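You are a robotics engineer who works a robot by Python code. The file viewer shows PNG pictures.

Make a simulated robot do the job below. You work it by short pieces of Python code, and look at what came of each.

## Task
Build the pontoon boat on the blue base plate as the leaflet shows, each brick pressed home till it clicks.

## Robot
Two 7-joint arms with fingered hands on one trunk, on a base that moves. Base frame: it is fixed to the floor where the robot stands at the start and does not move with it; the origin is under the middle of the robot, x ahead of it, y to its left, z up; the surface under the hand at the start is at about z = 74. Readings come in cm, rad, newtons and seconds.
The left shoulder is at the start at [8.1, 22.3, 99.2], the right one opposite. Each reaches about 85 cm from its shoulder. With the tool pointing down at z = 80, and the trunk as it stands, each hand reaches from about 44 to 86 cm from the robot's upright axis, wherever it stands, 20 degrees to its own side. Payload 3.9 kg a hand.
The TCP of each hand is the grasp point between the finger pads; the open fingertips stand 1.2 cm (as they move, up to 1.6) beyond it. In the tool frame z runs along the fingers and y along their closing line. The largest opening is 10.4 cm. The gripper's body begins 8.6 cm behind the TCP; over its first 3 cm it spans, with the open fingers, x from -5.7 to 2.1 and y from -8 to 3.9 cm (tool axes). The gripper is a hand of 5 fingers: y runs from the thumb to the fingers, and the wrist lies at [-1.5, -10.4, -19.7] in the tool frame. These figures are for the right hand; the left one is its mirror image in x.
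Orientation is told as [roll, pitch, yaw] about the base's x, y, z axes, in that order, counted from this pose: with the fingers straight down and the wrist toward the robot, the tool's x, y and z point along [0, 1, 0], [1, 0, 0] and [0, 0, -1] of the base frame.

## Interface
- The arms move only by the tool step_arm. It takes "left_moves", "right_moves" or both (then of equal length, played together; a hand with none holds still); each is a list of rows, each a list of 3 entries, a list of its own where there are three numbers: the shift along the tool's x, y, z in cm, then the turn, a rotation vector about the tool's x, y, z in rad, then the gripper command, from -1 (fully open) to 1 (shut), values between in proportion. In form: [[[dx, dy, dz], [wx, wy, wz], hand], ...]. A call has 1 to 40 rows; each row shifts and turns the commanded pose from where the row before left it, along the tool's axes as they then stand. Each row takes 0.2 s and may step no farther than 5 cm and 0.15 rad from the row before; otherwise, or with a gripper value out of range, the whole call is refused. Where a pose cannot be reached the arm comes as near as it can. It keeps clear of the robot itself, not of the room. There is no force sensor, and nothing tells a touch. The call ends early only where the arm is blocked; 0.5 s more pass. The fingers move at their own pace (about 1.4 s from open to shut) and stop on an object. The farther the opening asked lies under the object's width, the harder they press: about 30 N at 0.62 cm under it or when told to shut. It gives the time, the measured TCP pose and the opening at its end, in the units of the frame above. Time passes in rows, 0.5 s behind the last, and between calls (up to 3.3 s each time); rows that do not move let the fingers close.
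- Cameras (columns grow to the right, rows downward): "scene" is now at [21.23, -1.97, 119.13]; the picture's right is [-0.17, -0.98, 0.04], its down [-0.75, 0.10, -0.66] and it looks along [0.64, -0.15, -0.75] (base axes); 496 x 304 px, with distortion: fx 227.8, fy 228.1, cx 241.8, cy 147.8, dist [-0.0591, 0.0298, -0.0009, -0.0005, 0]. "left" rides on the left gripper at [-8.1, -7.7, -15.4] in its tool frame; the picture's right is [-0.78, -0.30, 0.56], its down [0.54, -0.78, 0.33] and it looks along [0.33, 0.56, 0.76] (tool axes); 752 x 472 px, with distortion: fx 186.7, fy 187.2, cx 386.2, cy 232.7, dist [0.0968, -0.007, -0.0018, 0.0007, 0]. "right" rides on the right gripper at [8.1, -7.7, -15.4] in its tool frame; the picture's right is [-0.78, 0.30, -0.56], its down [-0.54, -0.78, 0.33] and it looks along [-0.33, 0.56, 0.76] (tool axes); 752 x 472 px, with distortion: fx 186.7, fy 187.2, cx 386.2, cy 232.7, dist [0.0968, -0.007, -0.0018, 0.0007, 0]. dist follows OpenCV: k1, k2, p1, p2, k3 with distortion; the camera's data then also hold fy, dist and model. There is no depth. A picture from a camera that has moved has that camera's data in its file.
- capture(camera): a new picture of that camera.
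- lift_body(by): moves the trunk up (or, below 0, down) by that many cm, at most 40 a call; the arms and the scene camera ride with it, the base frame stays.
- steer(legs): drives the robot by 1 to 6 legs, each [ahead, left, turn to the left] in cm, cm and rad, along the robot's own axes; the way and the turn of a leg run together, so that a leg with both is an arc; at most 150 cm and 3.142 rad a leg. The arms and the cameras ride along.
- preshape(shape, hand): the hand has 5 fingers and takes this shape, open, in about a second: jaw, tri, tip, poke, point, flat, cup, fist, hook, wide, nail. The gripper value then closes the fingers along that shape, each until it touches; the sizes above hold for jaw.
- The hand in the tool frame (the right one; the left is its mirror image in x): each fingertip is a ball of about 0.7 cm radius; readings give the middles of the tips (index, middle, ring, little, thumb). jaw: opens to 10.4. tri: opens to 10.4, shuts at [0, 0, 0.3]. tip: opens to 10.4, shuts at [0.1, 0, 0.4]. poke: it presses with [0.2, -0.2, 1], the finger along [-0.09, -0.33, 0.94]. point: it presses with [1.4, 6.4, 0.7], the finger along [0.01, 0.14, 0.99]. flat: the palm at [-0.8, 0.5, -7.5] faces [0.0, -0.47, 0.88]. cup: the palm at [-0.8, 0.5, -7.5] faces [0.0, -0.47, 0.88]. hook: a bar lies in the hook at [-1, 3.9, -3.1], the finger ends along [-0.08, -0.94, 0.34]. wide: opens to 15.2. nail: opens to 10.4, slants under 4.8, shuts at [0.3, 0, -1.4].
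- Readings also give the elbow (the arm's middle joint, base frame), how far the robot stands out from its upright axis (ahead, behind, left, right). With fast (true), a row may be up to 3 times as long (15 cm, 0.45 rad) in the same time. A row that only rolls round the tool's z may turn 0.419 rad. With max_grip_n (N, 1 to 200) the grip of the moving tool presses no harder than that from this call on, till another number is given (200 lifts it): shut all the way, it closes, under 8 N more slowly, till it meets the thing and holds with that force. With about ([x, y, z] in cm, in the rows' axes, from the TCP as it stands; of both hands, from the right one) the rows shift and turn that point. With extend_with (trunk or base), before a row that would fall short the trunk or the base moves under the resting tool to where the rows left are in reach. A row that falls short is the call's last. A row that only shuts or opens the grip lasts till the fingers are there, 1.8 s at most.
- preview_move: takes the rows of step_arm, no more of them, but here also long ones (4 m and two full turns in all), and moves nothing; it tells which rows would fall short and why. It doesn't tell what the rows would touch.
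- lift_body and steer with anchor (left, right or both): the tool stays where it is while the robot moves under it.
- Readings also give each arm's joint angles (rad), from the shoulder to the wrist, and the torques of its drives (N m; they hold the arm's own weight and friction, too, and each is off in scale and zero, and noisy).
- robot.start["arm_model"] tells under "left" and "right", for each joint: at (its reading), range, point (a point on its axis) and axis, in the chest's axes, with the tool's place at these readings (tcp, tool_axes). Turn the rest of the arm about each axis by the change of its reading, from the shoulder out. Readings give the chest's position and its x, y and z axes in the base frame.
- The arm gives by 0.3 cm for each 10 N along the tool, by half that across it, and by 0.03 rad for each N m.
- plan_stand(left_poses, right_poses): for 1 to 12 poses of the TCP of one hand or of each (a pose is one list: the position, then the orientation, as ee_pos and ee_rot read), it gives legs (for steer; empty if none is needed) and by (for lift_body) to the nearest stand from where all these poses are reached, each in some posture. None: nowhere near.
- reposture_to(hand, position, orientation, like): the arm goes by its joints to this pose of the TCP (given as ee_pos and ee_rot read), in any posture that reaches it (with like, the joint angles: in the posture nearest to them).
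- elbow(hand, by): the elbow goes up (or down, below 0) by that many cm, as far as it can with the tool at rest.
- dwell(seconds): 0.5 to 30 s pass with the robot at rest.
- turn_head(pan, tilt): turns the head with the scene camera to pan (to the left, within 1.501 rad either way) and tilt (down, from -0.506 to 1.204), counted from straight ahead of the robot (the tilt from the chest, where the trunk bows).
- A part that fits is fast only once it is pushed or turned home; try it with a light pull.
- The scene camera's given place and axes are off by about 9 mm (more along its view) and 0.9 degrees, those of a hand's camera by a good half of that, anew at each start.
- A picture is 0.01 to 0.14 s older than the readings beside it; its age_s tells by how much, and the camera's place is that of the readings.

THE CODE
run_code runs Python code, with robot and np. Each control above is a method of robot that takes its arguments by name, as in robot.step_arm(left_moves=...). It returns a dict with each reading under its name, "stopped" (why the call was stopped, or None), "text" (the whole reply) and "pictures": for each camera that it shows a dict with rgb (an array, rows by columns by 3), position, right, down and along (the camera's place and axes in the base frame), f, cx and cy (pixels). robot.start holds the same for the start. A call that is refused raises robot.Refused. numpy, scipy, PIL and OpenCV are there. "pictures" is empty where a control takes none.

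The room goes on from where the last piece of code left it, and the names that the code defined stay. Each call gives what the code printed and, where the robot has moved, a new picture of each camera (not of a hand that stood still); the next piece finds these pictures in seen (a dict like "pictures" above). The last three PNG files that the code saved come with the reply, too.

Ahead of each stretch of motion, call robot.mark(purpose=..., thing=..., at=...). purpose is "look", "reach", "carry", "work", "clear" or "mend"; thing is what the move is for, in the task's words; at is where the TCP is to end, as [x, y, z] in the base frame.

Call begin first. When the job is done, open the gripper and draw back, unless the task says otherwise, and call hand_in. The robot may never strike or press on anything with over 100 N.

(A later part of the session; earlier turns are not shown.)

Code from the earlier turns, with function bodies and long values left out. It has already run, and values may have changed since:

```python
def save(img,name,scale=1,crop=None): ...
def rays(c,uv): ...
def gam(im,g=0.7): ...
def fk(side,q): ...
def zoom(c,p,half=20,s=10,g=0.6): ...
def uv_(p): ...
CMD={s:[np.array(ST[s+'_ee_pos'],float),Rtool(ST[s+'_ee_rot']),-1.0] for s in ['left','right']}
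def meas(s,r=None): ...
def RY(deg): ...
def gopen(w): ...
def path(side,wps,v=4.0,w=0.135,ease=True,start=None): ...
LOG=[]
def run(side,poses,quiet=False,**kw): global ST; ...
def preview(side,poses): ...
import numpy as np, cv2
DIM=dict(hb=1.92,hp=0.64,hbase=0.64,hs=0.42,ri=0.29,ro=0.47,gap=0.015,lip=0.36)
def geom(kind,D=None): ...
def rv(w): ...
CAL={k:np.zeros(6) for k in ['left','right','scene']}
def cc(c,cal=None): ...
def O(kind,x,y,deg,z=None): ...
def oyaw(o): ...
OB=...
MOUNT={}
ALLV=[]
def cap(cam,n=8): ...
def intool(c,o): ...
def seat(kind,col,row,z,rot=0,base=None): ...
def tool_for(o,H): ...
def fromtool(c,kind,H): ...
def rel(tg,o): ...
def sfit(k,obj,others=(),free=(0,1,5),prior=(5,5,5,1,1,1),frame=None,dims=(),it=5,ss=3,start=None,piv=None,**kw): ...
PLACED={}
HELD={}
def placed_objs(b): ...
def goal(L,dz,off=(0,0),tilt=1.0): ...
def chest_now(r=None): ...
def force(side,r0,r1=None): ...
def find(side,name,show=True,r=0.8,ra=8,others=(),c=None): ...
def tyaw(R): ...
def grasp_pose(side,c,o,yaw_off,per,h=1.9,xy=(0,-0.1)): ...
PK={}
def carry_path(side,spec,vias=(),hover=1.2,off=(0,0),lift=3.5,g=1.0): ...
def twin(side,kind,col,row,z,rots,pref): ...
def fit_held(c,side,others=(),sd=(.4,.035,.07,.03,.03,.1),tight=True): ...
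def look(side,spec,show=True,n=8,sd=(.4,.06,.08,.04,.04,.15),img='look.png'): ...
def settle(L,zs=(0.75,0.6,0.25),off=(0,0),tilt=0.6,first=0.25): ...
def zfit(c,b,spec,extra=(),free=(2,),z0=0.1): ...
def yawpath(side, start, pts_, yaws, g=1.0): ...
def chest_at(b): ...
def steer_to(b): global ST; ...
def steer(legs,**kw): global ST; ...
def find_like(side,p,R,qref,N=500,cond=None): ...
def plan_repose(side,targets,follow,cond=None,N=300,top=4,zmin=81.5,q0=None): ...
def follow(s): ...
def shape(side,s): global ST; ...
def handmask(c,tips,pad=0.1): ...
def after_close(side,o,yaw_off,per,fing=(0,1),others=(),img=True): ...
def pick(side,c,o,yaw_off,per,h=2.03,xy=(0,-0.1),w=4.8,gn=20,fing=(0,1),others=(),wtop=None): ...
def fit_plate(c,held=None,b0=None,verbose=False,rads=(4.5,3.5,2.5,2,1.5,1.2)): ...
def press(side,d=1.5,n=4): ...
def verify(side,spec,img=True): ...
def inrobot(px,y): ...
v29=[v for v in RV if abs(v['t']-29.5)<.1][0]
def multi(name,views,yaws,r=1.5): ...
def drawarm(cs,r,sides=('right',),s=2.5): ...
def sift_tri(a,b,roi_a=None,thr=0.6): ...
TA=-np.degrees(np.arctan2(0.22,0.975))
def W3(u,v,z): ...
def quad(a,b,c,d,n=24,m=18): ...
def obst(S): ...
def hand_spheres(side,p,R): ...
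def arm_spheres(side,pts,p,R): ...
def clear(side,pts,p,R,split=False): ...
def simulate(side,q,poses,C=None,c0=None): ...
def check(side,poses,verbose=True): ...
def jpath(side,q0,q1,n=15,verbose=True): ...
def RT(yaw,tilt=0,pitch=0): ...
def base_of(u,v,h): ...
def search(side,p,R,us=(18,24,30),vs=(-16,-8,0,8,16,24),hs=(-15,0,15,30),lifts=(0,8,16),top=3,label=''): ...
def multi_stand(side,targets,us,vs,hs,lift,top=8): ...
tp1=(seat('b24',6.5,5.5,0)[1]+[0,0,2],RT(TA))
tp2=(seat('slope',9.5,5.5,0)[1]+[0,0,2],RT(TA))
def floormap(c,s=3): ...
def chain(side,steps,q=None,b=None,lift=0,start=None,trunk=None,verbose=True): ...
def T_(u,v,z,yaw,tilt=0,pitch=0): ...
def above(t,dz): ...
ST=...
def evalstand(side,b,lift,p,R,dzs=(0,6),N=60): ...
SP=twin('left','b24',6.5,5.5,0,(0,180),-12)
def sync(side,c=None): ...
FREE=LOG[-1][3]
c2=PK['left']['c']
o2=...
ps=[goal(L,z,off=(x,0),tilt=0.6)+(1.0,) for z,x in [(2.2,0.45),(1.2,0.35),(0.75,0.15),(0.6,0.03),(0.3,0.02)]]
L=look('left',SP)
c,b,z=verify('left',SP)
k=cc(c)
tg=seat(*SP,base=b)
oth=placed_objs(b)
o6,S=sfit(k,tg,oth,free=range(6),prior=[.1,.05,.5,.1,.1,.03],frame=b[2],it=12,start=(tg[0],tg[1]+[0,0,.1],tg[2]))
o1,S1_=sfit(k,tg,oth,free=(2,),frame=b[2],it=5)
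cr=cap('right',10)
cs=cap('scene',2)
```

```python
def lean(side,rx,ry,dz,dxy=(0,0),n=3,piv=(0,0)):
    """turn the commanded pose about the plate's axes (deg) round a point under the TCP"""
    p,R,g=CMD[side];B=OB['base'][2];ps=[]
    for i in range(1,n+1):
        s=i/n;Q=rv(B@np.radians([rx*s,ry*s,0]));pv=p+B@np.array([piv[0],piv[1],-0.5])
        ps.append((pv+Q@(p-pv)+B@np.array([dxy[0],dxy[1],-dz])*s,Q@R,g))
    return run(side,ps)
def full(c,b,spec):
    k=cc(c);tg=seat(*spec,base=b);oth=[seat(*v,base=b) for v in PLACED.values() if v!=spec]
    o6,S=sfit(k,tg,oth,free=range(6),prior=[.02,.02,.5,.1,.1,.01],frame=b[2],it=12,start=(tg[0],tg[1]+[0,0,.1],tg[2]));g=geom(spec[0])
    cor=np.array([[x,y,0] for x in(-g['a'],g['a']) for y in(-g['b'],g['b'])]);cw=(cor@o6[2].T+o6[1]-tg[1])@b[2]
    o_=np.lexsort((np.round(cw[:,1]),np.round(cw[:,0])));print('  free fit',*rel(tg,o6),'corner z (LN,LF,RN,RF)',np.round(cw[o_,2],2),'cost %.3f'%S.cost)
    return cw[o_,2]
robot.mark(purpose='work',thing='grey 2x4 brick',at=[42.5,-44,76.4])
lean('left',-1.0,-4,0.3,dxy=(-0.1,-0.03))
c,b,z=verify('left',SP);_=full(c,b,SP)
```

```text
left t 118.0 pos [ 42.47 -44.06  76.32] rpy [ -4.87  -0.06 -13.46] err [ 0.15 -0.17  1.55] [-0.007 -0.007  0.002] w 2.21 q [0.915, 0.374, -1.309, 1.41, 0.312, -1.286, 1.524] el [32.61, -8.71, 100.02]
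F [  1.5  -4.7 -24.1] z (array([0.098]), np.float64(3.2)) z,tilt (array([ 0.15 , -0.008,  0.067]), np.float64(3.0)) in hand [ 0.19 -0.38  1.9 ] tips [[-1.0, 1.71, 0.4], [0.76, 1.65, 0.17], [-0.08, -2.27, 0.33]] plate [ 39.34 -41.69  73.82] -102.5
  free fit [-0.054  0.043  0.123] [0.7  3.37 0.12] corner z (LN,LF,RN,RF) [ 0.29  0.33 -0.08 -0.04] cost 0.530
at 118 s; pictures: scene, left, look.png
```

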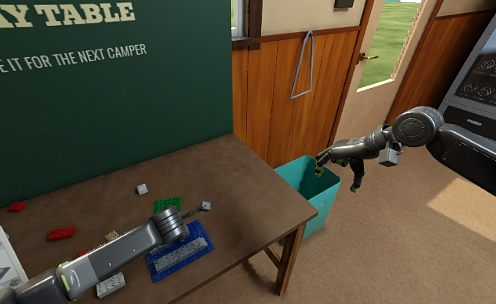

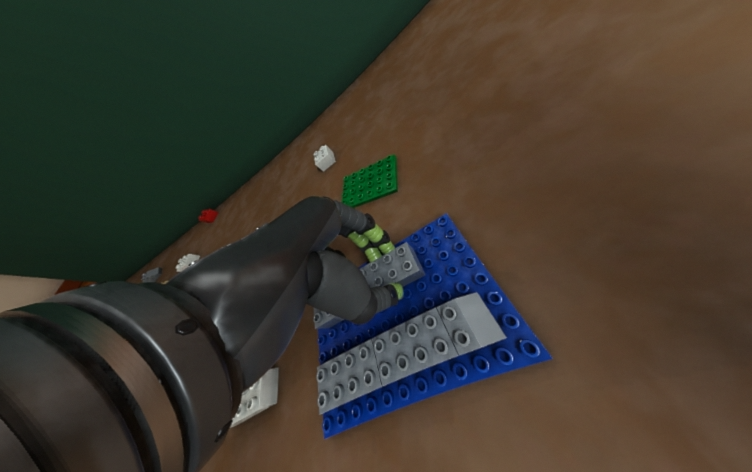

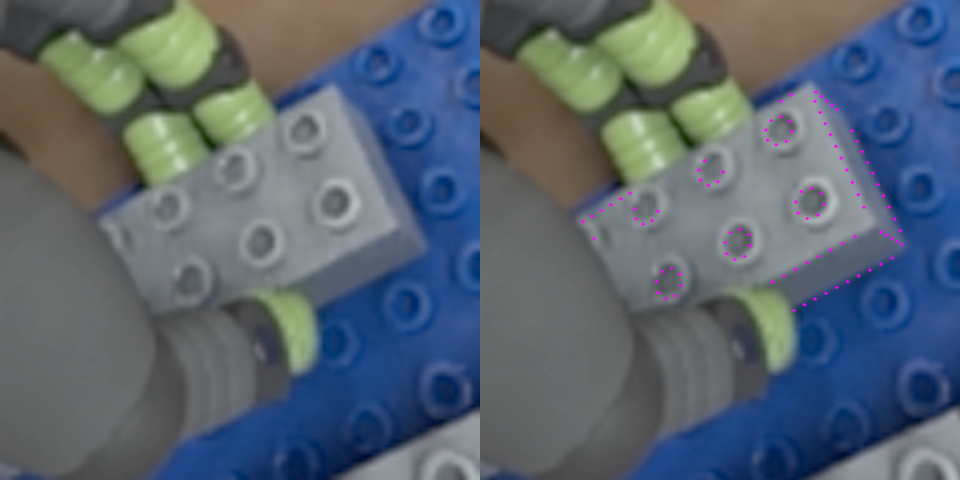

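```python
def top_pose(side,b,c,col,row,ztop,yaw=None):
    """commanded pose with shut finger tips just touching studs whose body top is ztop over the plate"""
    pt=b[1]+b[2]@np.array([(col-5.5)*1.6,(row-3.5)*1.6,DIM['hbase']+ztop+DIM['hs']+1.1])
    return pt,RY(oyaw(b)+90 if yaw is None else yaw)
pt,Rt=top_pose('left',b,c,5.4,5.5,1.92)
p,R,_=CMD['left'];pn=np.array([p[0]+.05,p[1]-.05,76.3]);pt=pt+[-0.1,0.05,-0.15]
robot.mark(purpose='work',thing='grey 2x4 brick',at=pt.tolist())
run('left',[((p+pn)/2,R,1),(pn,Rt,1),(pn,Rt,gopen(4.2)),(pn+[0,0,1.2],Rt,gopen(4.2)),(pn+[0,0,2.8],Rt,gopen(3.6)),(pt+[0,0,1.1],Rt,0.8),(pt+[0,0,1.1],Rt,1),(pt+[0,0,.4],Rt,1),(pt-[0,0,.3],Rt,1),(pt-[0,0,.9],Rt,1),(pt-[0,0,1.5],Rt,1)],max_grip_n=20)
c,b,z=verify('left',SP);_=full(c,b,SP)
```

```text
left t 122.4 pos [ 42.39 -42.32  77.94] rpy [ -0.17  -0.17 -12.38] err [-0.01 -0.15  1.67] [-0.004 -0.002  0.002] w 0.0 q [0.939, 0.386, -1.318, 1.463, 0.33, -1.407, 1.501] el [32.89, -8.52, 100.9]
F [  5.7  -4.4 -26.6] z (array([0.089]), np.float64(2.6)) z,tilt (array([ 0.08 , -0.012,  0.01 ]), np.float64(2.5)) in hand [-1.47  0.11  3.45] tips [[-0.65, 0.19, 0.3], [0.94, 0.17, 0.22], [0.1, -0.32, 0.09]] plate [ 39.22 -41.55  73.86] -101.95
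  free fit [-0.012 -0.019  0.086] [-0.66  0.44  0.04] corner z (LN,LF,RN,RF) [0.13 0.09 0.08 0.04] cost 0.520
at 122 s; pictures: scene, left, look.png
```

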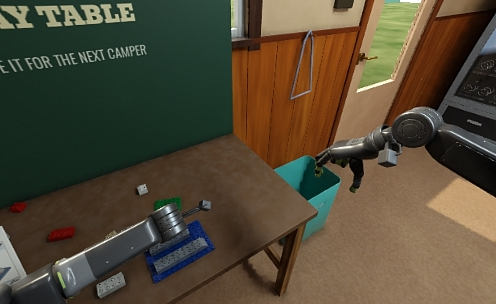

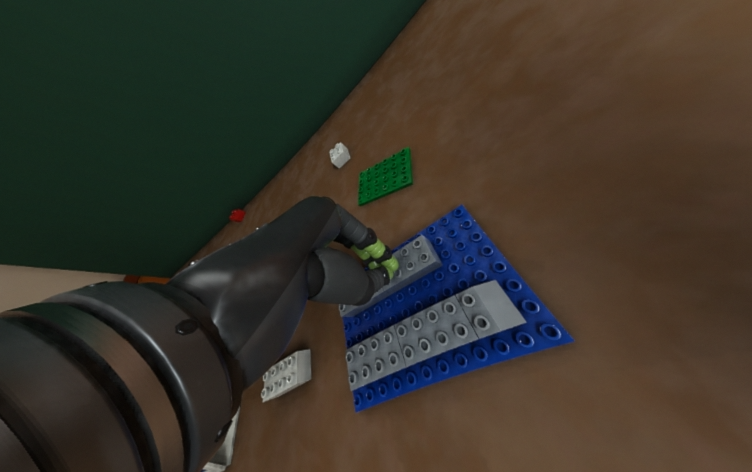

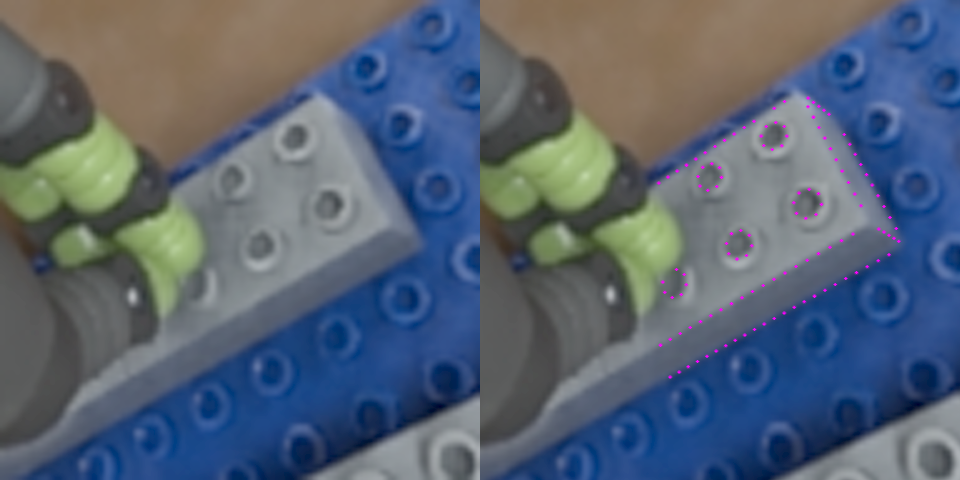

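```python
PLACED['gD']=SP
for n in PLACED: print(n,zfit(c,b,PLACED[n]),zfit(c,b,PLACED[n],free=(0,1,2)))
cr=cap('right',12);br,S=fit_plate(cr);
for n in PLACED: print('right cam',n,zfit(cr,br,PLACED[n]))
save(gam(c['rgb'],.6),'a.png',9,(335,225,455,335))
```

```text
gA (array([-0.004]), np.float64(3.2)) (array([-0.005, -0.002, -0.01 ]), np.float64(3.3))
gC (array([0.012]), np.float64(4.0)) (array([ 0.021, -0.002,  0.058]), np.float64(4.0))
s1 (array([0.069]), np.float64(2.2)) (array([ 0.002, -0.001,  0.079]), np.float64(2.2))
gB (array([-0.]), np.float64(1.7)) (array([-0.004,  0.013, -0.01 ]), np.float64(1.8))
gD (array([0.089]), np.float64(2.6)) (array([-0.001,  0.006,  0.075]), np.float64(2.6))
right cam gA (array([0.006]), np.float64(1.9))
right cam gC (array([0.024]), np.float64(2.1))
right cam s1 (array([0.045]), np.float64(1.8))
right cam gB (array([-0.014]), np.float64(2.4))
right cam gD (array([-0.006]), np.float64(2.4))
at 122 s; pictures: a.png
```

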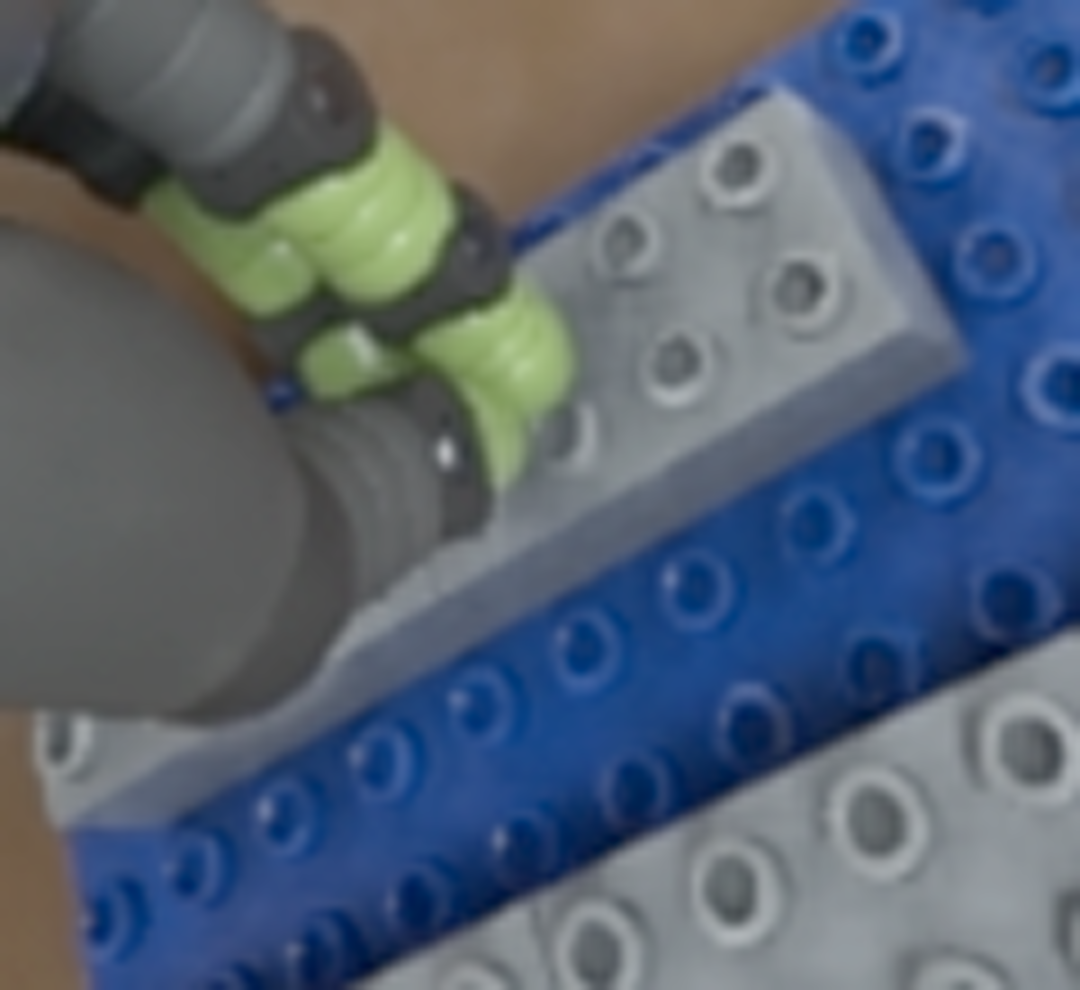

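```python
v85=[v for v in ALLV if v['cam']=='right' and abs(v['t']-87.8)<.2][0]
PLs=dict(PLACED);del PLACED['gD'];b85,S=fit_plate(v85,b0=O('base',39.53,-41.74,-102.45))
for nm,vv,bb in [('t88',v85,b85),('now',c,b)]:
    tg=seat(*PLACED['s1'],base=bb);oth=[seat(*v,base=bb) for n,v in PLACED.items() if n!='s1']
    o_,S=sfit(cc(vv),tg,oth,free=(2,),dims=('lip',),frame=bb[2],it=10);print(nm,S.y,S.D['lip'],S.cost)
    o_,S=sfit(cc(vv),tg,oth,free=(2,),dims=('lip','hs'),frame=bb[2],it=10);print(nm,S.y,S.cost)
    tg=seat(*PLACED['gC'],base=bb);oth=[seat(*v,base=bb) for n,v in PLACED.items() if n!='gC']
    o_,S=sfit(cc(vv),tg,oth,free=(2,),dims=('hs',),frame=bb[2],it=10);print(nm,'gC',S.y,S.cost)
PLACED.update(PLs)
save(gam(c['rgb'],.6),'a.png',10,(440,270,550,360))
```

```text
t88 [0.04378723 0.00156275] 0.641562746180067 0.441079390133403
t88 [0.03409815 0.01050144 0.01126315] 0.4405702554613365
t88 gC [ 0.01391515 -0.01062403] 0.7383599873409455
now [0.01158149 0.15708369] 0.7970836875965346 0.4998430772272151
now [ 0.06444748  0.08069778 -0.06887504] 0.49794125825884056
now gC [ 0.13208145 -0.13560907] 0.7533447243411776
at 122 s; pictures: a.png
```

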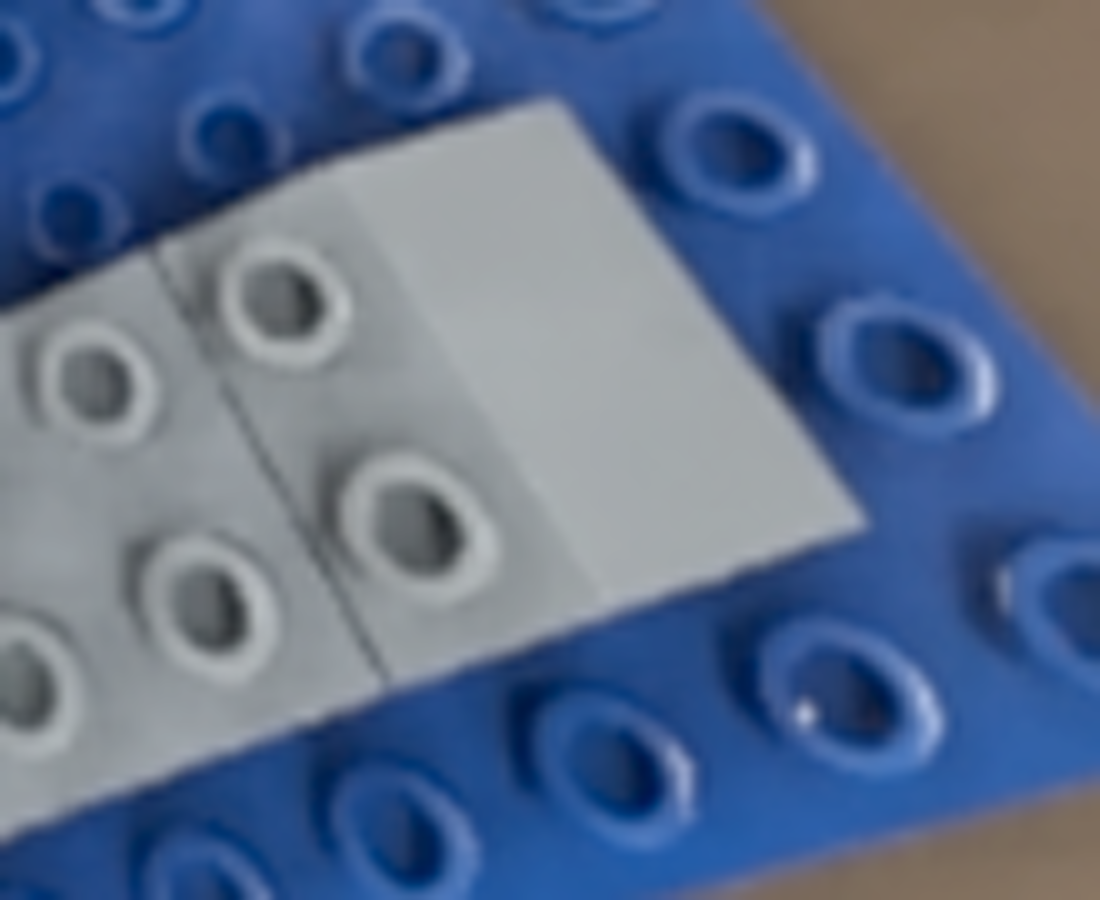

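```python
OB['s2']=O('slope',92.8,14.9,-72);tS=(OB['s2'][1]+[0,0,2],RY(18))
st0=(CMD['left'][0]+[0,0,2],CMD['left'][1],0)
for bs in [(24,10,-30),(22,12,-22),(20,16,-22),(26,14,-22),(24,18,-15),(26,8,-22)]:
  for up in [T_(56,-8,107.5,5),T_(60,-14,107.5,10)]:
    w,q=chain('left',[('up',[above(tp1,7),T_(54,-22,99,0),up]),('base',bs),('toS',[T_(85,33,95,28),above(tS,5),tS]),('upS',[above(tS,8),T_(84,22,107,15)]),('base',(-3,-21,-22)),('place',[T_(54,-26,97,5),above(tp2,4),tp2])],start=st0,verbose=False);print(bs,np.round(w,2),np.round(q,2))
```

```text
(24, 10, -30) [5.22 4.55 0.   0.12] [ 0.99  0.17 -1.36  1.2   0.33 -1.35  1.5 ]
(24, 10, -30) [3.76 4.13 0.   0.11] [ 0.99  0.17 -1.36  1.2   0.33 -1.36  1.5 ]
(22, 12, -22) [1.14 4.55 0.   0.17] [ 0.99  0.17 -1.36  1.2   0.33 -1.36  1.5 ]
(22, 12, -22) [1.15 4.55 0.   0.17] [ 0.99  0.17 -1.36  1.2   0.33 -1.35  1.5 ]
(20, 16, -22) [0.9  4.55 0.   0.18] [ 0.99  0.17 -1.35  1.2   0.33 -1.36  1.5 ]
(20, 16, -22) [0.93 4.55 0.   0.18] [ 0.99  0.17 -1.36  1.2   0.33 -1.36  1.5 ]
(26, 14, -22) [4.54 4.55 0.   0.07] [ 0.99  0.17 -1.36  1.2   0.34 -1.35  1.5 ]
(26, 14, -22) [2.17 2.95 0.   0.07] [ 0.99  0.17 -1.36  1.2   0.34 -1.35  1.5 ]
(24, 18, -15) [0.5  4.55 0.   0.14] [ 0.99  0.17 -1.35  1.2   0.33 -1.36  1.5 ]
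(24, 18, -15) [2.6  4.55 0.   0.14] [ 0.99  0.17 -1.36  1.2   0.33 -1.36  1.5 ]
(26, 8, -22) [2.85 4.55 0.   0.14] [ 0.99  0.17 -1.36  1.2   0.34 -1.35  1.5 ]
(26, 8, -22) [2.17 2.69 0.   0.14] [ 0.99  0.17 -1.36  1.2   0.33 -1.35  1.5 ]
at 122 s; pictures: none, as the robot has not moved
```

```python
robot.mark(purpose='clear',thing='grey 2x4 brick',at=T_(56,-8,107.5,5)[0].tolist())
p,R,_=CMD['left']
ps=[(p+[0,0,1.6],R,1)]+path('left',[above(tp1,7)+(0.6,),T_(54,-22,99,0)+(0,),T_(56,-8,107.5,5)+(-0.5,)],start=(p+[0,0,1.6],R,1));o_=check('left',ps)
if preview('left',ps):
    run('left',ps);shape('left','tip');sync('left')
    w,q=chain('left',[('base',(24,10,-30)),('toS',[T_(85,33,95,28),above(tS,5),tS])])
    if w[0]>4:
        robot.mark(purpose='reach',thing='grey slope brick',at=tS[0].tolist())
        steer([steer_to(base_of(24,10,-30))]);sync('left')
        ps=path('left',[T_(85,33,95,28)+(gopen(6),),above(tS,4.5)+(gopen(5),)]);o_=check('left',ps);preview('left',ps)
```

```text
clear arm 13.1 hand 9.4 | end arm 20.6 hand 9.4 | ikerr 0.000 margin 0.26 q end [ 1.27  1.04 -0.89  1.9   0.91 -1.74  1.08] elbow z 115
13 rows: every row is in reach
left t 125.6 pos [ 52.96 -20.12 108.13] rpy [-0.06  0.11 -7.56] err [0.07 0.02 0.63] [-0.001  0.002  0.003] w 7.86 q [1.281, 1.045, -0.906, 1.904, 0.923, -1.735, 1.091] el [36.32, 9.62, 115.46]
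[[0.01, 5.78, 0.16], [0.97, -0.45, -4.61], [2.53, -0.72, -5.62], [3.54, -0.84, -6.23], [0.0, -5.93, 0.2]] 9.21
base (24, 10, -30) clear 6.8 tcp uv [85. 15.] 108 yaw -3
toS 12 arm 5.7 hand 4.6 err 0.000 margin 0.27/0.89 [ 0.68  1.23 -1.17  1.58  0.54 -1.12  1.76] elz 110
steer stopped: None base [25.65  4.02] -42.9 uv [24.1  9.6]
left t 129.6 pos [ 86.06  -3.83 107.97] rpy [ -0.06   0.11 -15.41] err [0.15 0.68 0.  ] [-0.002  0.002  0.001] w 9.28 q [1.285, 1.044, -0.908, 1.901, 0.922, -1.737, 1.091] el [73.71, 28.21, 115.26]
right t 129.6 pos [ 36.77 -52.84 100.59] rpy [-0.17 -0.06 -4.64] err [0.32 0.52 0.28] [0.002 0.    0.002] w 7.51 q [1.049, 1.283, -0.894, 1.792, 1.597, -1.115, -0.237] el [-2.12, -42.58, 114.91]
clear arm 7.2 hand 4.6 | end arm 7.9 hand 4.6 | ikerr 0.000 margin 0.27 q end [ 0.73  1.31 -1.14  1.69  0.6  -1.19  1.72] elbow z 112
11 rows: every row is in reach
at 130 s; pictures: scene, right, left
```

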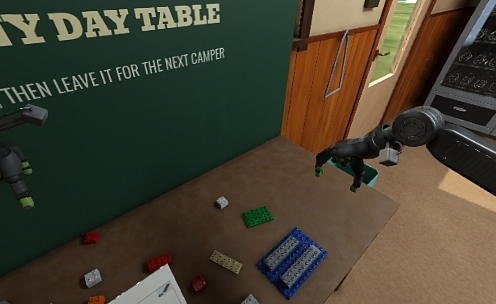

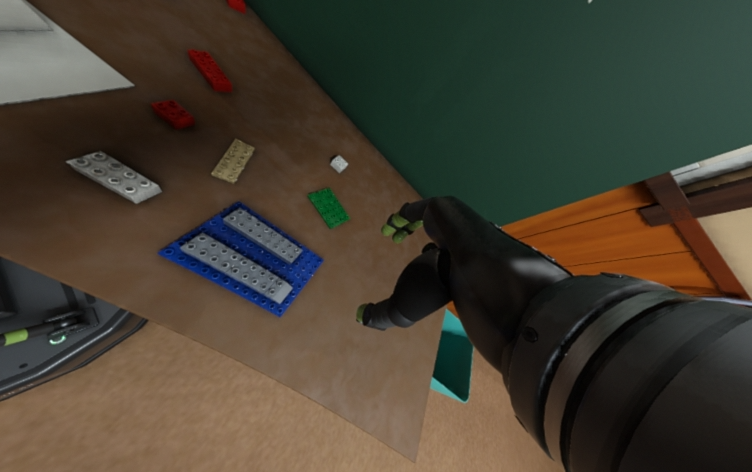

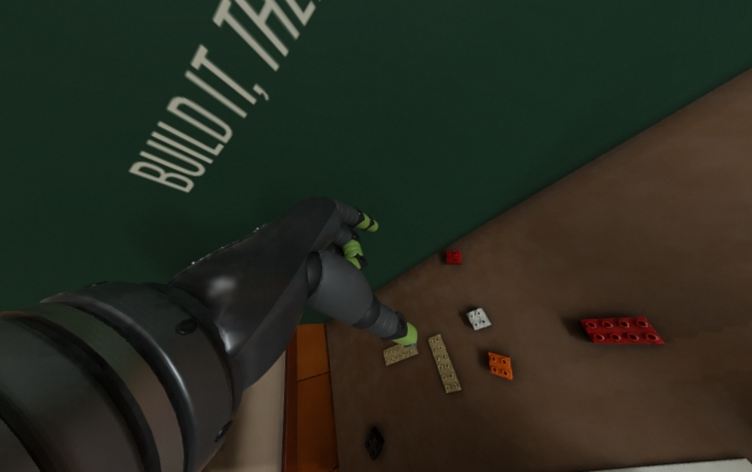

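```python
VL2=cap('left')
for n in ['r2','w2','t2','r24']:
    try: find('left',n,show=False,c=VL2,r=1.0,ra=12)
    except Exception as e: print(n,e)
run('left',ps);c,o=find('left','s2');print(clear('left',(fk('left',ST['left_joint angles'])[2]@chest_now()[0].T+chest_now()[1])[None],*meas('left'),True))
```

```text
r2 [94.18 -8.34 73.96] 46.8 med 1.5 rms 0.26
w2 [81.43 -2.54 73.97] -15.7 med 2.7 rms 0.23
t2 [79.99  9.74 73.96] -17.9 med 2.6 rms 0.43
r24 [ 70.15 -16.83  73.96] 60.2 med 2.7 rms 0.27
left t 137.2 pos [92.84 14.77 80.45] rpy [ 0.17  0.23 17.93] err [ 0.04 -0.13 -0.01] [ 0.002  0.005 -0.001] w 5.02 q [0.745, 1.302, -1.162, 1.679, 0.609, -1.189, 1.714] el [68.85, 37.5, 112.09]
s2 [92.8  14.62 73.96] -74.8 med 1.2 rms 0.29
(array([7.85285454]), array([4.47577254]))
at 137 s; pictures: scene, left, find.png
```

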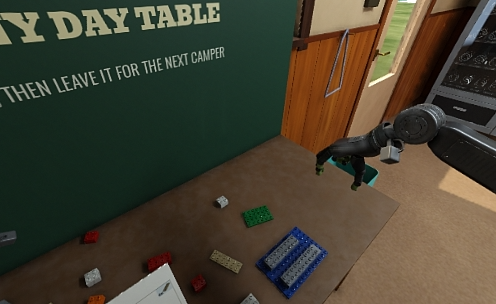

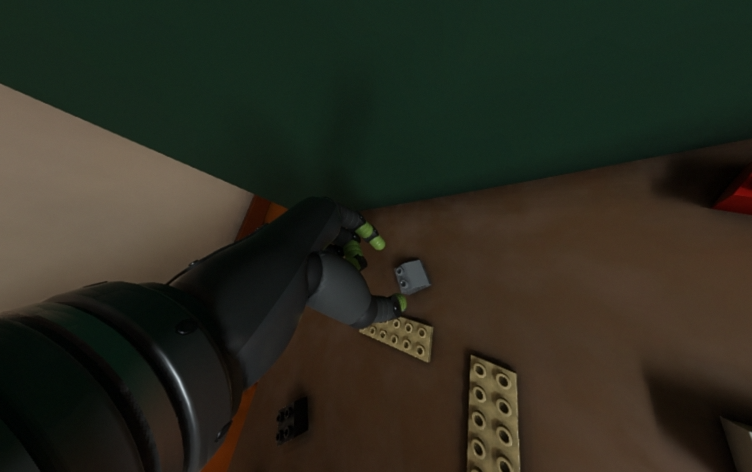

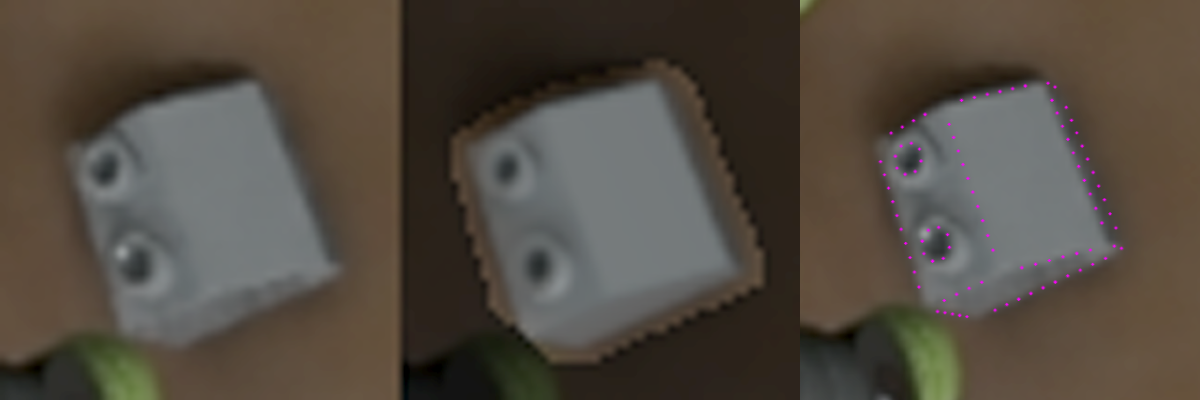

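```python
pick('left',c,o,90,360,h=2.0,xy=(-0.5,-0.2),w=4.6,gn=10,fing=(0,))
SP=('slope',9.5,5.5,0,0);tp2=(seat(*SP)[1]+[0,0,2],RT(TA))
w,q=chain('left',[('upS',[above(tS,8),T_(84,22,107,15)]),('base',(-3,-23,-22)),('place',[T_(54,-26,97,5),above(tp2,4),tp2])])
```

```text
left t 139.7 pos [92.85 15.02 76.01] rpy [-0.    0.11 15.3 ] err [ 0.01 -0.14  0.06] [-0.001  0.002 -0.   ] w 2.81 q [0.677, 1.248, -1.187, 1.587, 0.536, -1.068, 1.731] el [68.84, 36.62, 110.25]
in hand [-0.45  0.    2.06] yaw rel 0.4 tilt [ 0.2 -0.1] z 73.96 tips [[0.04, 2.08, 0.28], [-0.05, -2.03, 0.24]] med 1.3
upS 11 arm 7.0 hand 4.5 err 0.000 margin 0.15/0.15 [ 1.24  1.17 -0.89  1.97  0.9  -1.86  1.32] elz 116
base (-3, -23, -22) clear 5.2 tcp uv [55. -2.] 107 yaw 23
place 15 arm 13.9 hand 5.7 err 0.000 margin 0.12/0.63 [ 0.99  0.22 -1.37  1.28  0.34 -1.38  1.52] elz 101
at 140 s; pictures: scene, left, held.png
```

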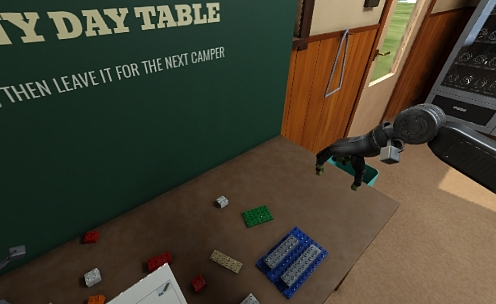

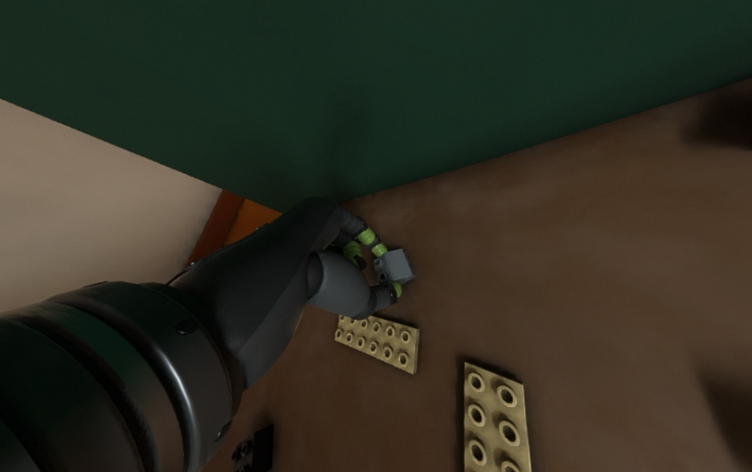

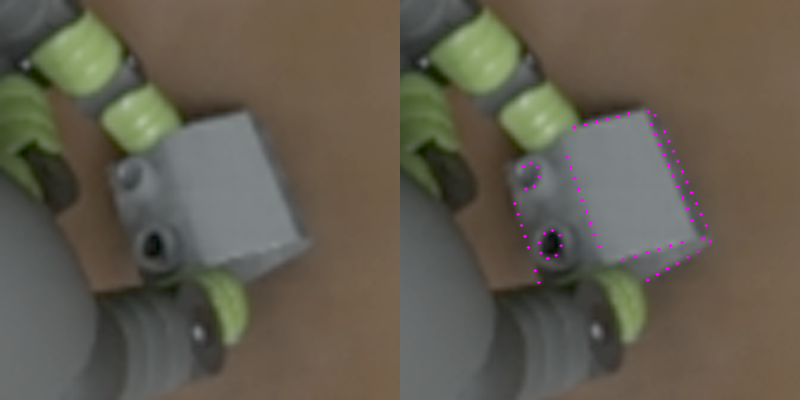

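```python
robot.mark(purpose='carry',thing='grey slope brick',at=tool_for(seat(*SP),HELD['left'])[0].tolist())
p0,Ra,_=CMD['left']
ps=path('left',[(p0+[0,0,6],Ra,1),T_(84,24,107,5)+(1,)]);o_=check('left',ps)
if preview('left',ps):
    run('left',ps)
    w,q=chain('left',[('base',(-3,-23,-22))])
    if w[0]>4:
        steer([steer_to(base_of(-3,-23,-22))]);sync('left')
        p,R=tool_for(seat(*SP),HELD['left']);R=RY(tyaw(R));p=p+OB['base'][2]@[0.8,0,2.8]
        ps=path('left',[T_(54,-22,100,3)+(1,),(p+[0,0,3],R,1),(p,R,1)]);o_=check('left',ps)
        if preview('left',ps) and o_[:,:2].min()>4:
            run('left',ps);FREE=LOG[-1][3];L=look('left',SP,sd=(.4,.08,.08,.15,.15,.5))
```

```text
clear arm 7.0 hand 4.5 | end arm 11.0 hand 7.4 | ikerr 0.000 margin 0.33 q end [ 1.2   1.29 -0.86  2.    0.99 -1.68  1.14] elbow z 116
10 rows: every row is in reach
left t 142.6 pos [ 87.21   4.75 107.  ] rpy [-0.06 -0.34 -7.56] err [-0.06 -0.17  0.  ] [-0.002 -0.006  0.003] w 2.67 q [1.164, 1.297, -0.843, 2.007, 0.974, -1.667, 1.148] el [70.78, 35.7, 116.55]
base (-3, -23, -22) clear 5.0 tcp uv [54. -0.] 107 yaw 13
steer stopped: None base [ -7.63 -21.26] -34.8 uv [ -2.8 -22.4]
left t 145.7 pos [ 52.84 -12.45 107.01] rpy [-0.06 -0.29  0.63] err [-0.41 -0.74  0.01] [-0.001 -0.005  0.005] w 2.68 q [1.164, 1.297, -0.843, 2.007, 0.974, -1.665, 1.15] el [31.97, 15.89, 116.46]
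right t 145.7 pos [ 10.88 -76.66 100.76] rpy [-0.29  0.    3.44] err [-0.25 -0.11  0.45] [-0.     0.002  0.002] w 7.51 q [1.052, 1.281, -0.892, 1.791, 1.599, -1.121, -0.237] el [-28.61, -72.25, 115.0]
clear arm 14.1 hand 5.4 | end arm 15.4 hand 32.8 | ikerr 0.000 margin 0.22 q end [ 1.01  0.23 -1.33  1.33  0.35 -1.44  1.49] elbow z 102
15 rows: every row is in reach
left t 149.8 pos [ 41.1  -48.76  79.7 ] rpy [ -0.06  -0.29 -12.61] err [0.13 0.06 0.24] [-0.002 -0.005 -0.004] w 2.56 q [0.997, 0.237, -1.318, 1.339, 0.339, -1.442, 1.485] el [31.67, -14.79, 101.69]
offset [0.867 0.041 3.202] deg [0.72 2.05 1.82] | if centred z=2.38 [0.46 0.45] | in hand [-0.49 -0.01  2.09] med 1.7 | plate [ 39.12 -41.62  73.88] -101.9 3.7 | camTCP [ 40.9  -48.93  79.81] | tips [[-0.06, 2.03, 0.39], [0.94, -0.18, -5.86], [-0.01, -2.14, 0.25]]
at 150 s; pictures: scene, right, left, look.png
```

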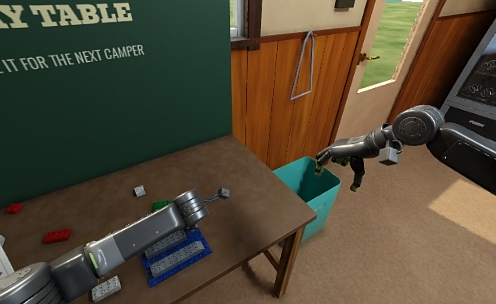

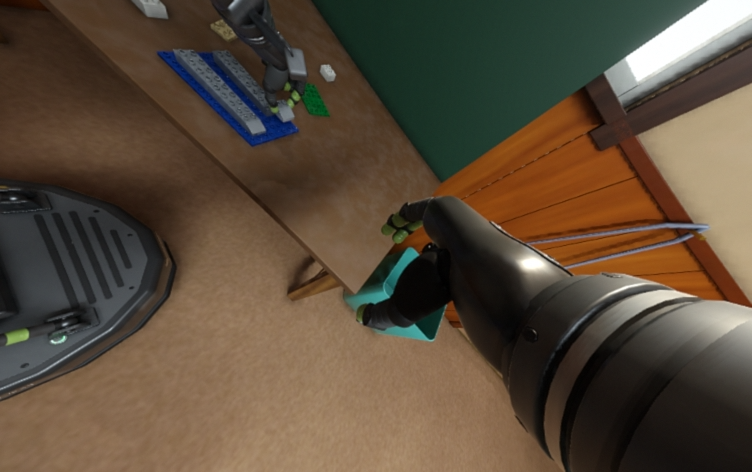

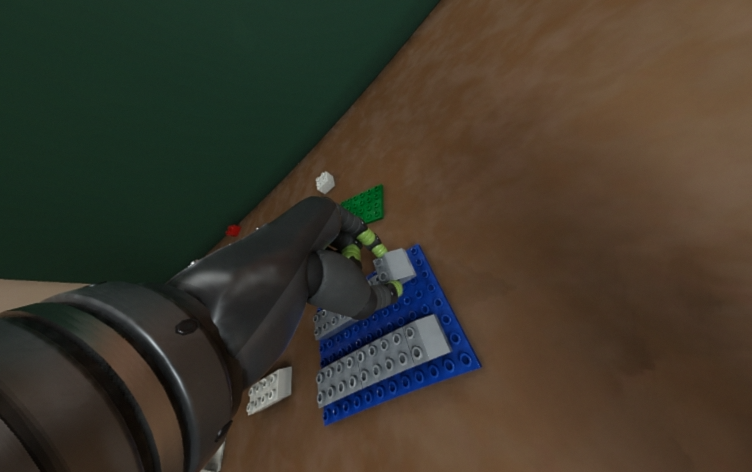

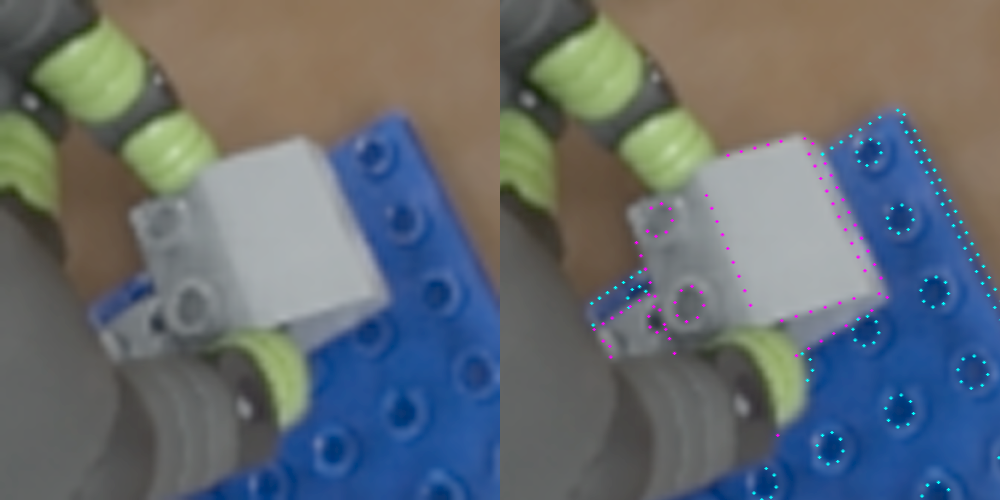

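```python
def lower(L,prof,off=(0,0),tilt=0.6,dirv=(1,0)):
    return run(L['side'],[goal(L,z,off=np.array(off)+x*np.array(dirv),tilt=tilt)+(1.0,) for z,x in prof])
PROF=[(2.2,0.5),(1.2,0.35),(0.75,0.15),(0.6,0.03),(0.3,0.02)]
robot.mark(purpose='work',thing='grey slope brick',at=goal(L,0)[0].tolist())
lower(L,PROF)
L=look('left',SP,sd=(.4,.08,.08,.1,.1,.4));print(force('left',FREE)[0],zfit(L['c'],L['b'],SP,z0=0.3))
```

```text
left t 151.7 pos [ 41.09 -48.    76.92] rpy [ -1.43   0.23 -14.15] err [-0.05 -0.06  0.37] [-0.004 -0.002  0.   ] w 2.68 q [0.96, 0.272, -1.346, 1.326, 0.328, -1.342, 1.499] el [31.62, -13.24, 100.87]
offset [-0.019  0.029  0.374] deg [ 0.22 -0.56  0.31] | if centred z=0.42 [0. 0.] | in hand [-0.48  0.01  2.08] med 1.6 | plate [ 39.27 -41.51  73.83] -102.01 3.7 | camTCP [ 41.23 -47.9   76.92] | tips [[-0.06, 2.03, 0.39], [0.94, -0.18, -5.86], [-0.01, -2.14, 0.25]]
[ 1.1 -1.6 -5.2] (array([0.448]), np.float64(1.5))
at 152 s; pictures: scene, left, look.png
```

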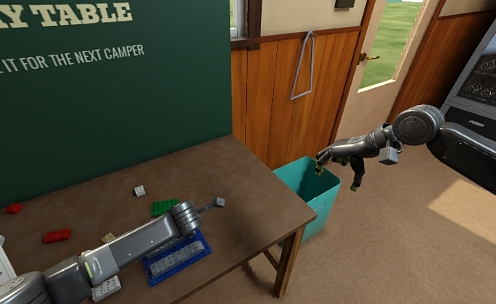

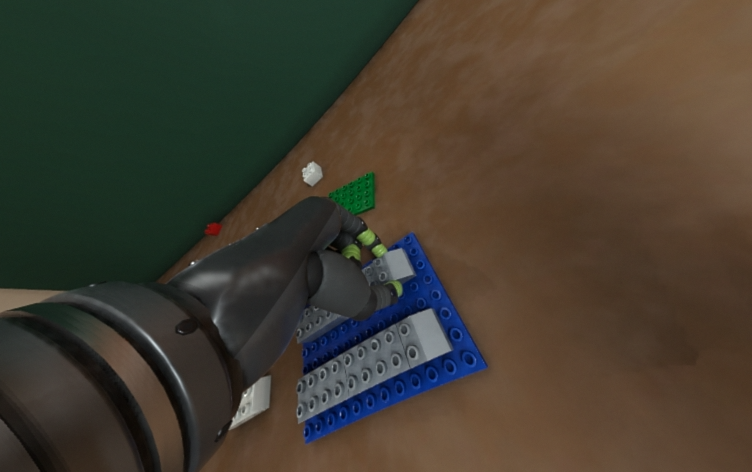

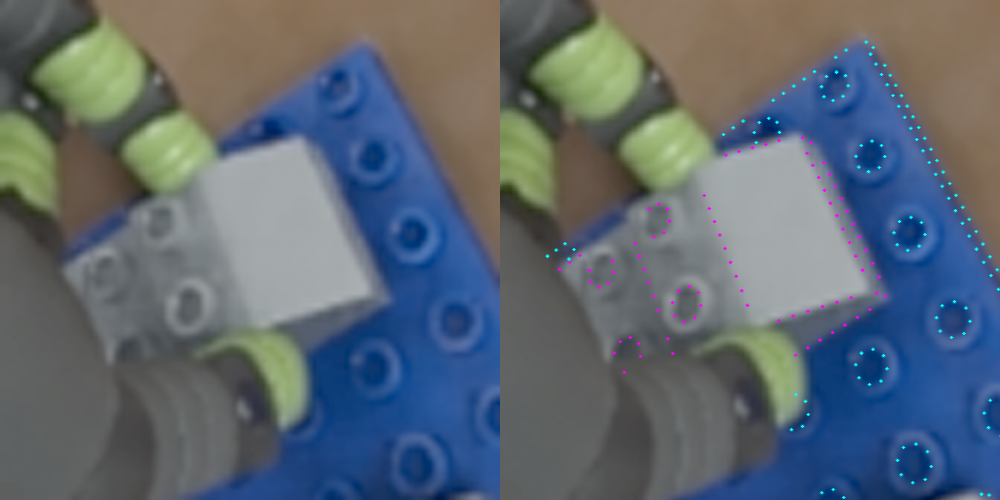

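```python
press('left',1.4)
c,b,z=verify('left',SP);_=full(c,b,SP)
cr=cap('right',10);br,S=fit_plate(cr,seat(*SP));print('right cam',zfit(cr,br,SP),zfit(cr,br,PLACED['s1']),zfit(cr,br,PLACED['gD']))
```

```text
left t 152.8 pos [ 41.22 -48.06  76.39] rpy [ -1.72  -0.29 -13.98] err [ 0.08 -0.12  1.24] [-0.011 -0.01   0.003] w 2.48 q [0.951, 0.264, -1.344, 1.307, 0.312, -1.325, 1.506] el [31.35, -13.02, 100.76]
  plate fit rms 0.28 [-0.035 -0.04  -0.269 -0.001 -0.     0.001]
F [  2.1  -4.1 -19. ] z (array([0.055]), np.float64(1.9)) z,tilt (array([0.073, 0.013, 0.023]), np.float64(2.0)) in hand [-0.44  0.01  1.99] tips [[-0.14, 2.05, 0.3], [0.9, -0.26, -5.9], [0.01, -1.96, 0.27]] plate [ 39.24 -41.55  73.69] -101.97
  free fit [-0.02   0.037  0.069] [ 0.97  1.31 -0.6 ] corner z (LN,LF,RN,RF) [0.08 0.13 0.01 0.06] cost 0.342
right cam (array([0.05]), np.float64(3.7)) (array([-0.]), np.float64(1.9)) (array([0.092]), np.float64(3.8))
at 153 s; pictures: scene, left, look.png
```

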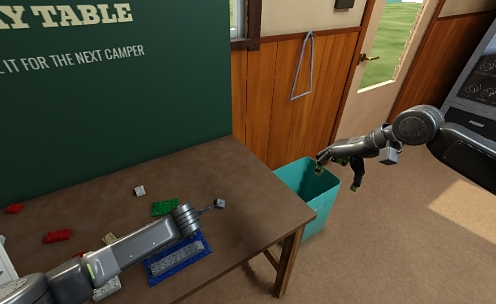

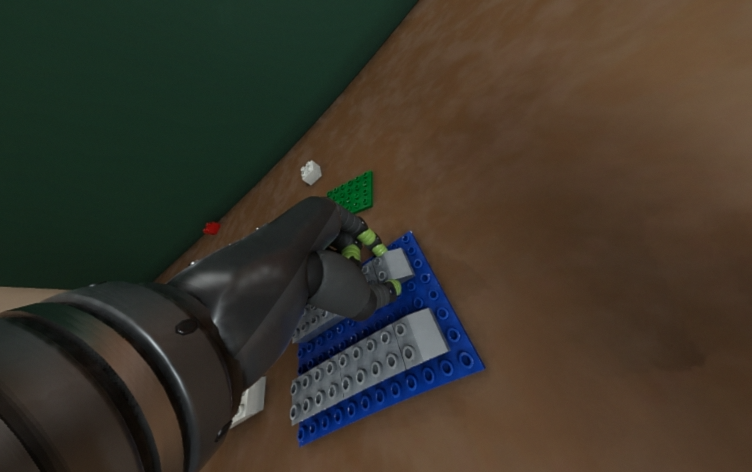

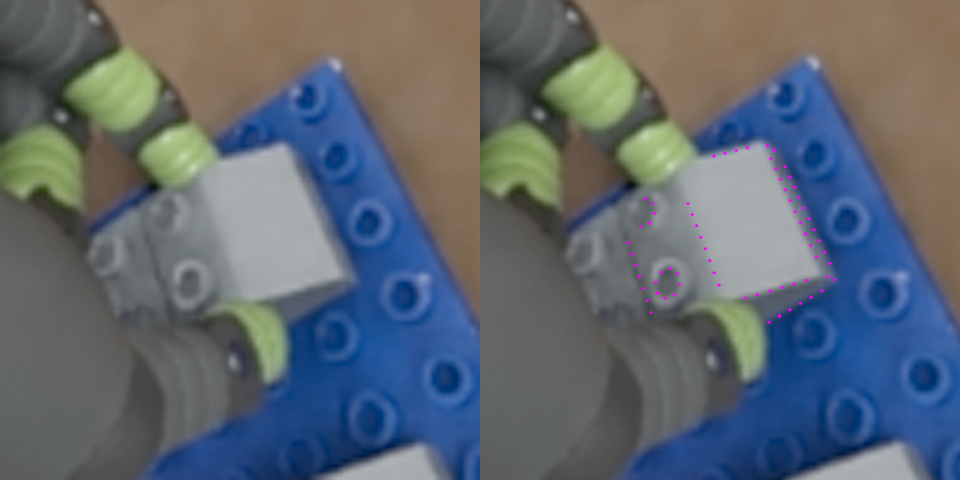

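```python
PLACED['s2']=SP
tT=(OB['t4'][1]+[0,0,1],RY(oyaw(OB['t4'])-90));tp=(seat('p26',1.5,3.5,1.92)[1]+[0,0,1],RT(TA-90))
_=multi_stand('left',[tT],(-6,0,6,12),(12,20,28,34),(-30,-15,0,15),0,top=6)
_=multi_stand('left',[tp],(-3,3,9,15),(-30,-22,-14,-6),(-30,-15,0),0,top=6)
```

```text
(-6, 20, 15) score 0.22 [(np.float64(3.2), np.float64(0.3), [0.8, -0.1, 0.5, 0.7, -0.0, -1.0, -0.7])]
(-6, 12, 15) score 0.22 [(np.float64(3.2), np.float64(0.24), [1.2, 0.3, -1.7, 0.3, 2.1, -0.6, -0.7])]
(-6, 28, 15) score 0.22 [(np.float64(3.2), np.float64(0.26), [0.7, -0.1, 0.1, 0.9, 0.1, -1.0, -0.4])]
(0, 12, 15) score 0.22 [(np.float64(3.2), np.float64(0.55), [0.7, 0.1, 0.2, 0.9, 0.4, -1.1, -0.7])]
(0, 28, 15) score 0.22 [(np.float64(3.2), np.float64(0.23), [0.5, -0.2, 0.2, 1.3, 0.1, -1.1, -0.5])]
(0, 20, 15) score 0.22 [(np.float64(3.2), np.float64(0.52), [0.6, 0.1, -0.0, 1.2, 0.4, -1.1, -0.4])]
(-3, -30, 0) score 0.69 [(np.float64(10.4), np.float64(0.69), [0.8, 0.3, -0.9, 1.1, -1.8, 1.3, 2.0])]
(-3, -22, 0) score 0.61 [(np.float64(9.4), np.float64(0.61), [1.2, 0.2, -1.7, 1.0, -1.2, 0.8, 2.1])]
(-3, -30, -15) score 0.61 [(np.float64(9.1), np.float64(0.88), [0.7, 0.7, -0.8, 1.4, 1.4, -1.1, -0.9])]
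(3, -30, 0) score 0.59 [(np.float64(8.9), np.float64(0.87), [0.8, 0.5, -1.1, 1.4, 1.4, -1.1, -0.9])]
(9, -30, 0) score 0.59 [(np.float64(8.8), np.float64(0.64), [0.5, 0.4, -0.7, 1.7, 1.1, -1.4, -0.9])]
(-3, -22, -15) score 0.58 [(np.float64(8.7), np.float64(0.73), [0.7, 0.4, -0.7, 1.3, -2.0, 1.2, 2.3])]
at 153 s; pictures: none, as the robot has not moved
```

```python
LV=[v for v in ALLV if v['cam']=='left'];v137=[v for v in LV if abs(v['t']-137.2)<.1][0];v139=[v for v in LV if abs(v['t']-139.7)<.1][0]
def onu(c,px,u=97.0):
    k=cc(c);d=rays(k,[px])[0];n=np.array([0.975,-0.22,0]);p=k['position']+d*(u-n@k['position'])/(n@d);return np.round(np.r_[uv_(p),p[2]],1)
print(onu(v29,(552,193)),onu(v29,(541,198)),onu(v29,(511,207)),onu(v137,(253,194)),onu(v137,(269,201)),onu(v139,(222,188)),onu(v139,(244,197)),onu(VL2,(288,324)))
save(np.hstack([gam(cv2.resize(v29['rgb'][120:240,450:590],None,fx=4,fy=4,interpolation=cv2.INTER_CUBIC),.5),gam(cv2.resize(v139['rgb'][160:280,170:310],None,fx=4,fy=4,interpolation=cv2.INTER_CUBIC),.5)]),'a.png')
```

```text
[97.  58.7 84.8] [97.  58.3 82.5] [97.  59.9 75.2] [97.  57.9 86.1] [97.  57.9 83.8] [97.  57.4 85.1] [97.  57.4 82.6] [97.  57.6 90.2]
at 153 s; pictures: a.png
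```

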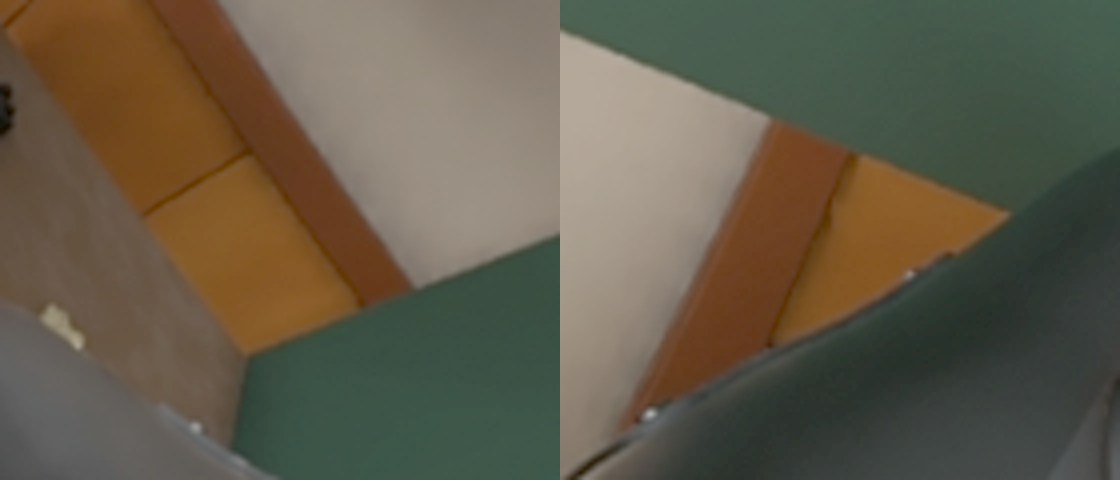

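```python
def vzline(c,px):
    k=cc(c);d=rays(k,[px])[0];o=np.array([uv_(k['position'])[1],k['position'][2]]);e=np.array([uv_(d)[1],d[2]]);return o,e/np.linalg.norm(e)
def vzint(obs):
    A=np.zeros((2,2));g=np.zeros(2)
    for c_,px in obs:
        o_,e=vzline(c_,px);M=np.eye(2)-np.outer(e,e);A+=M;g+=M@o_
    p=np.linalg.solve(A,g);return np.round(p,1),[round(float(np.cross(vzline(c_,px)[1],p-vzline(c_,px)[0])),1) for c_,px in obs]
print('rail top',vzint([(v29,(553,191)),(v29,(504,120)),(v139,(222,189)),(v139,(186,262)),(v137,(253,194)),(VL2,(285,324)),(VL2,(282,460))]))
print('rail bottom',vzint([(v29,(540,196)),(v139,(244,198)),(v139,(222,245)),(VL2,(299,324)),(VL2,(297,460))]))
```

```text
rail top (array([70.3, 82.8]), [-0.1, -0.3, 0.2, 0.1, 0.2, 0.0, -0.1])
rail bottom (array([68.1, 80.1]), [-0.3, 0.3, 0.0, 0.5, -0.6])
at 153 s; pictures: none, as the robot has not moved
```

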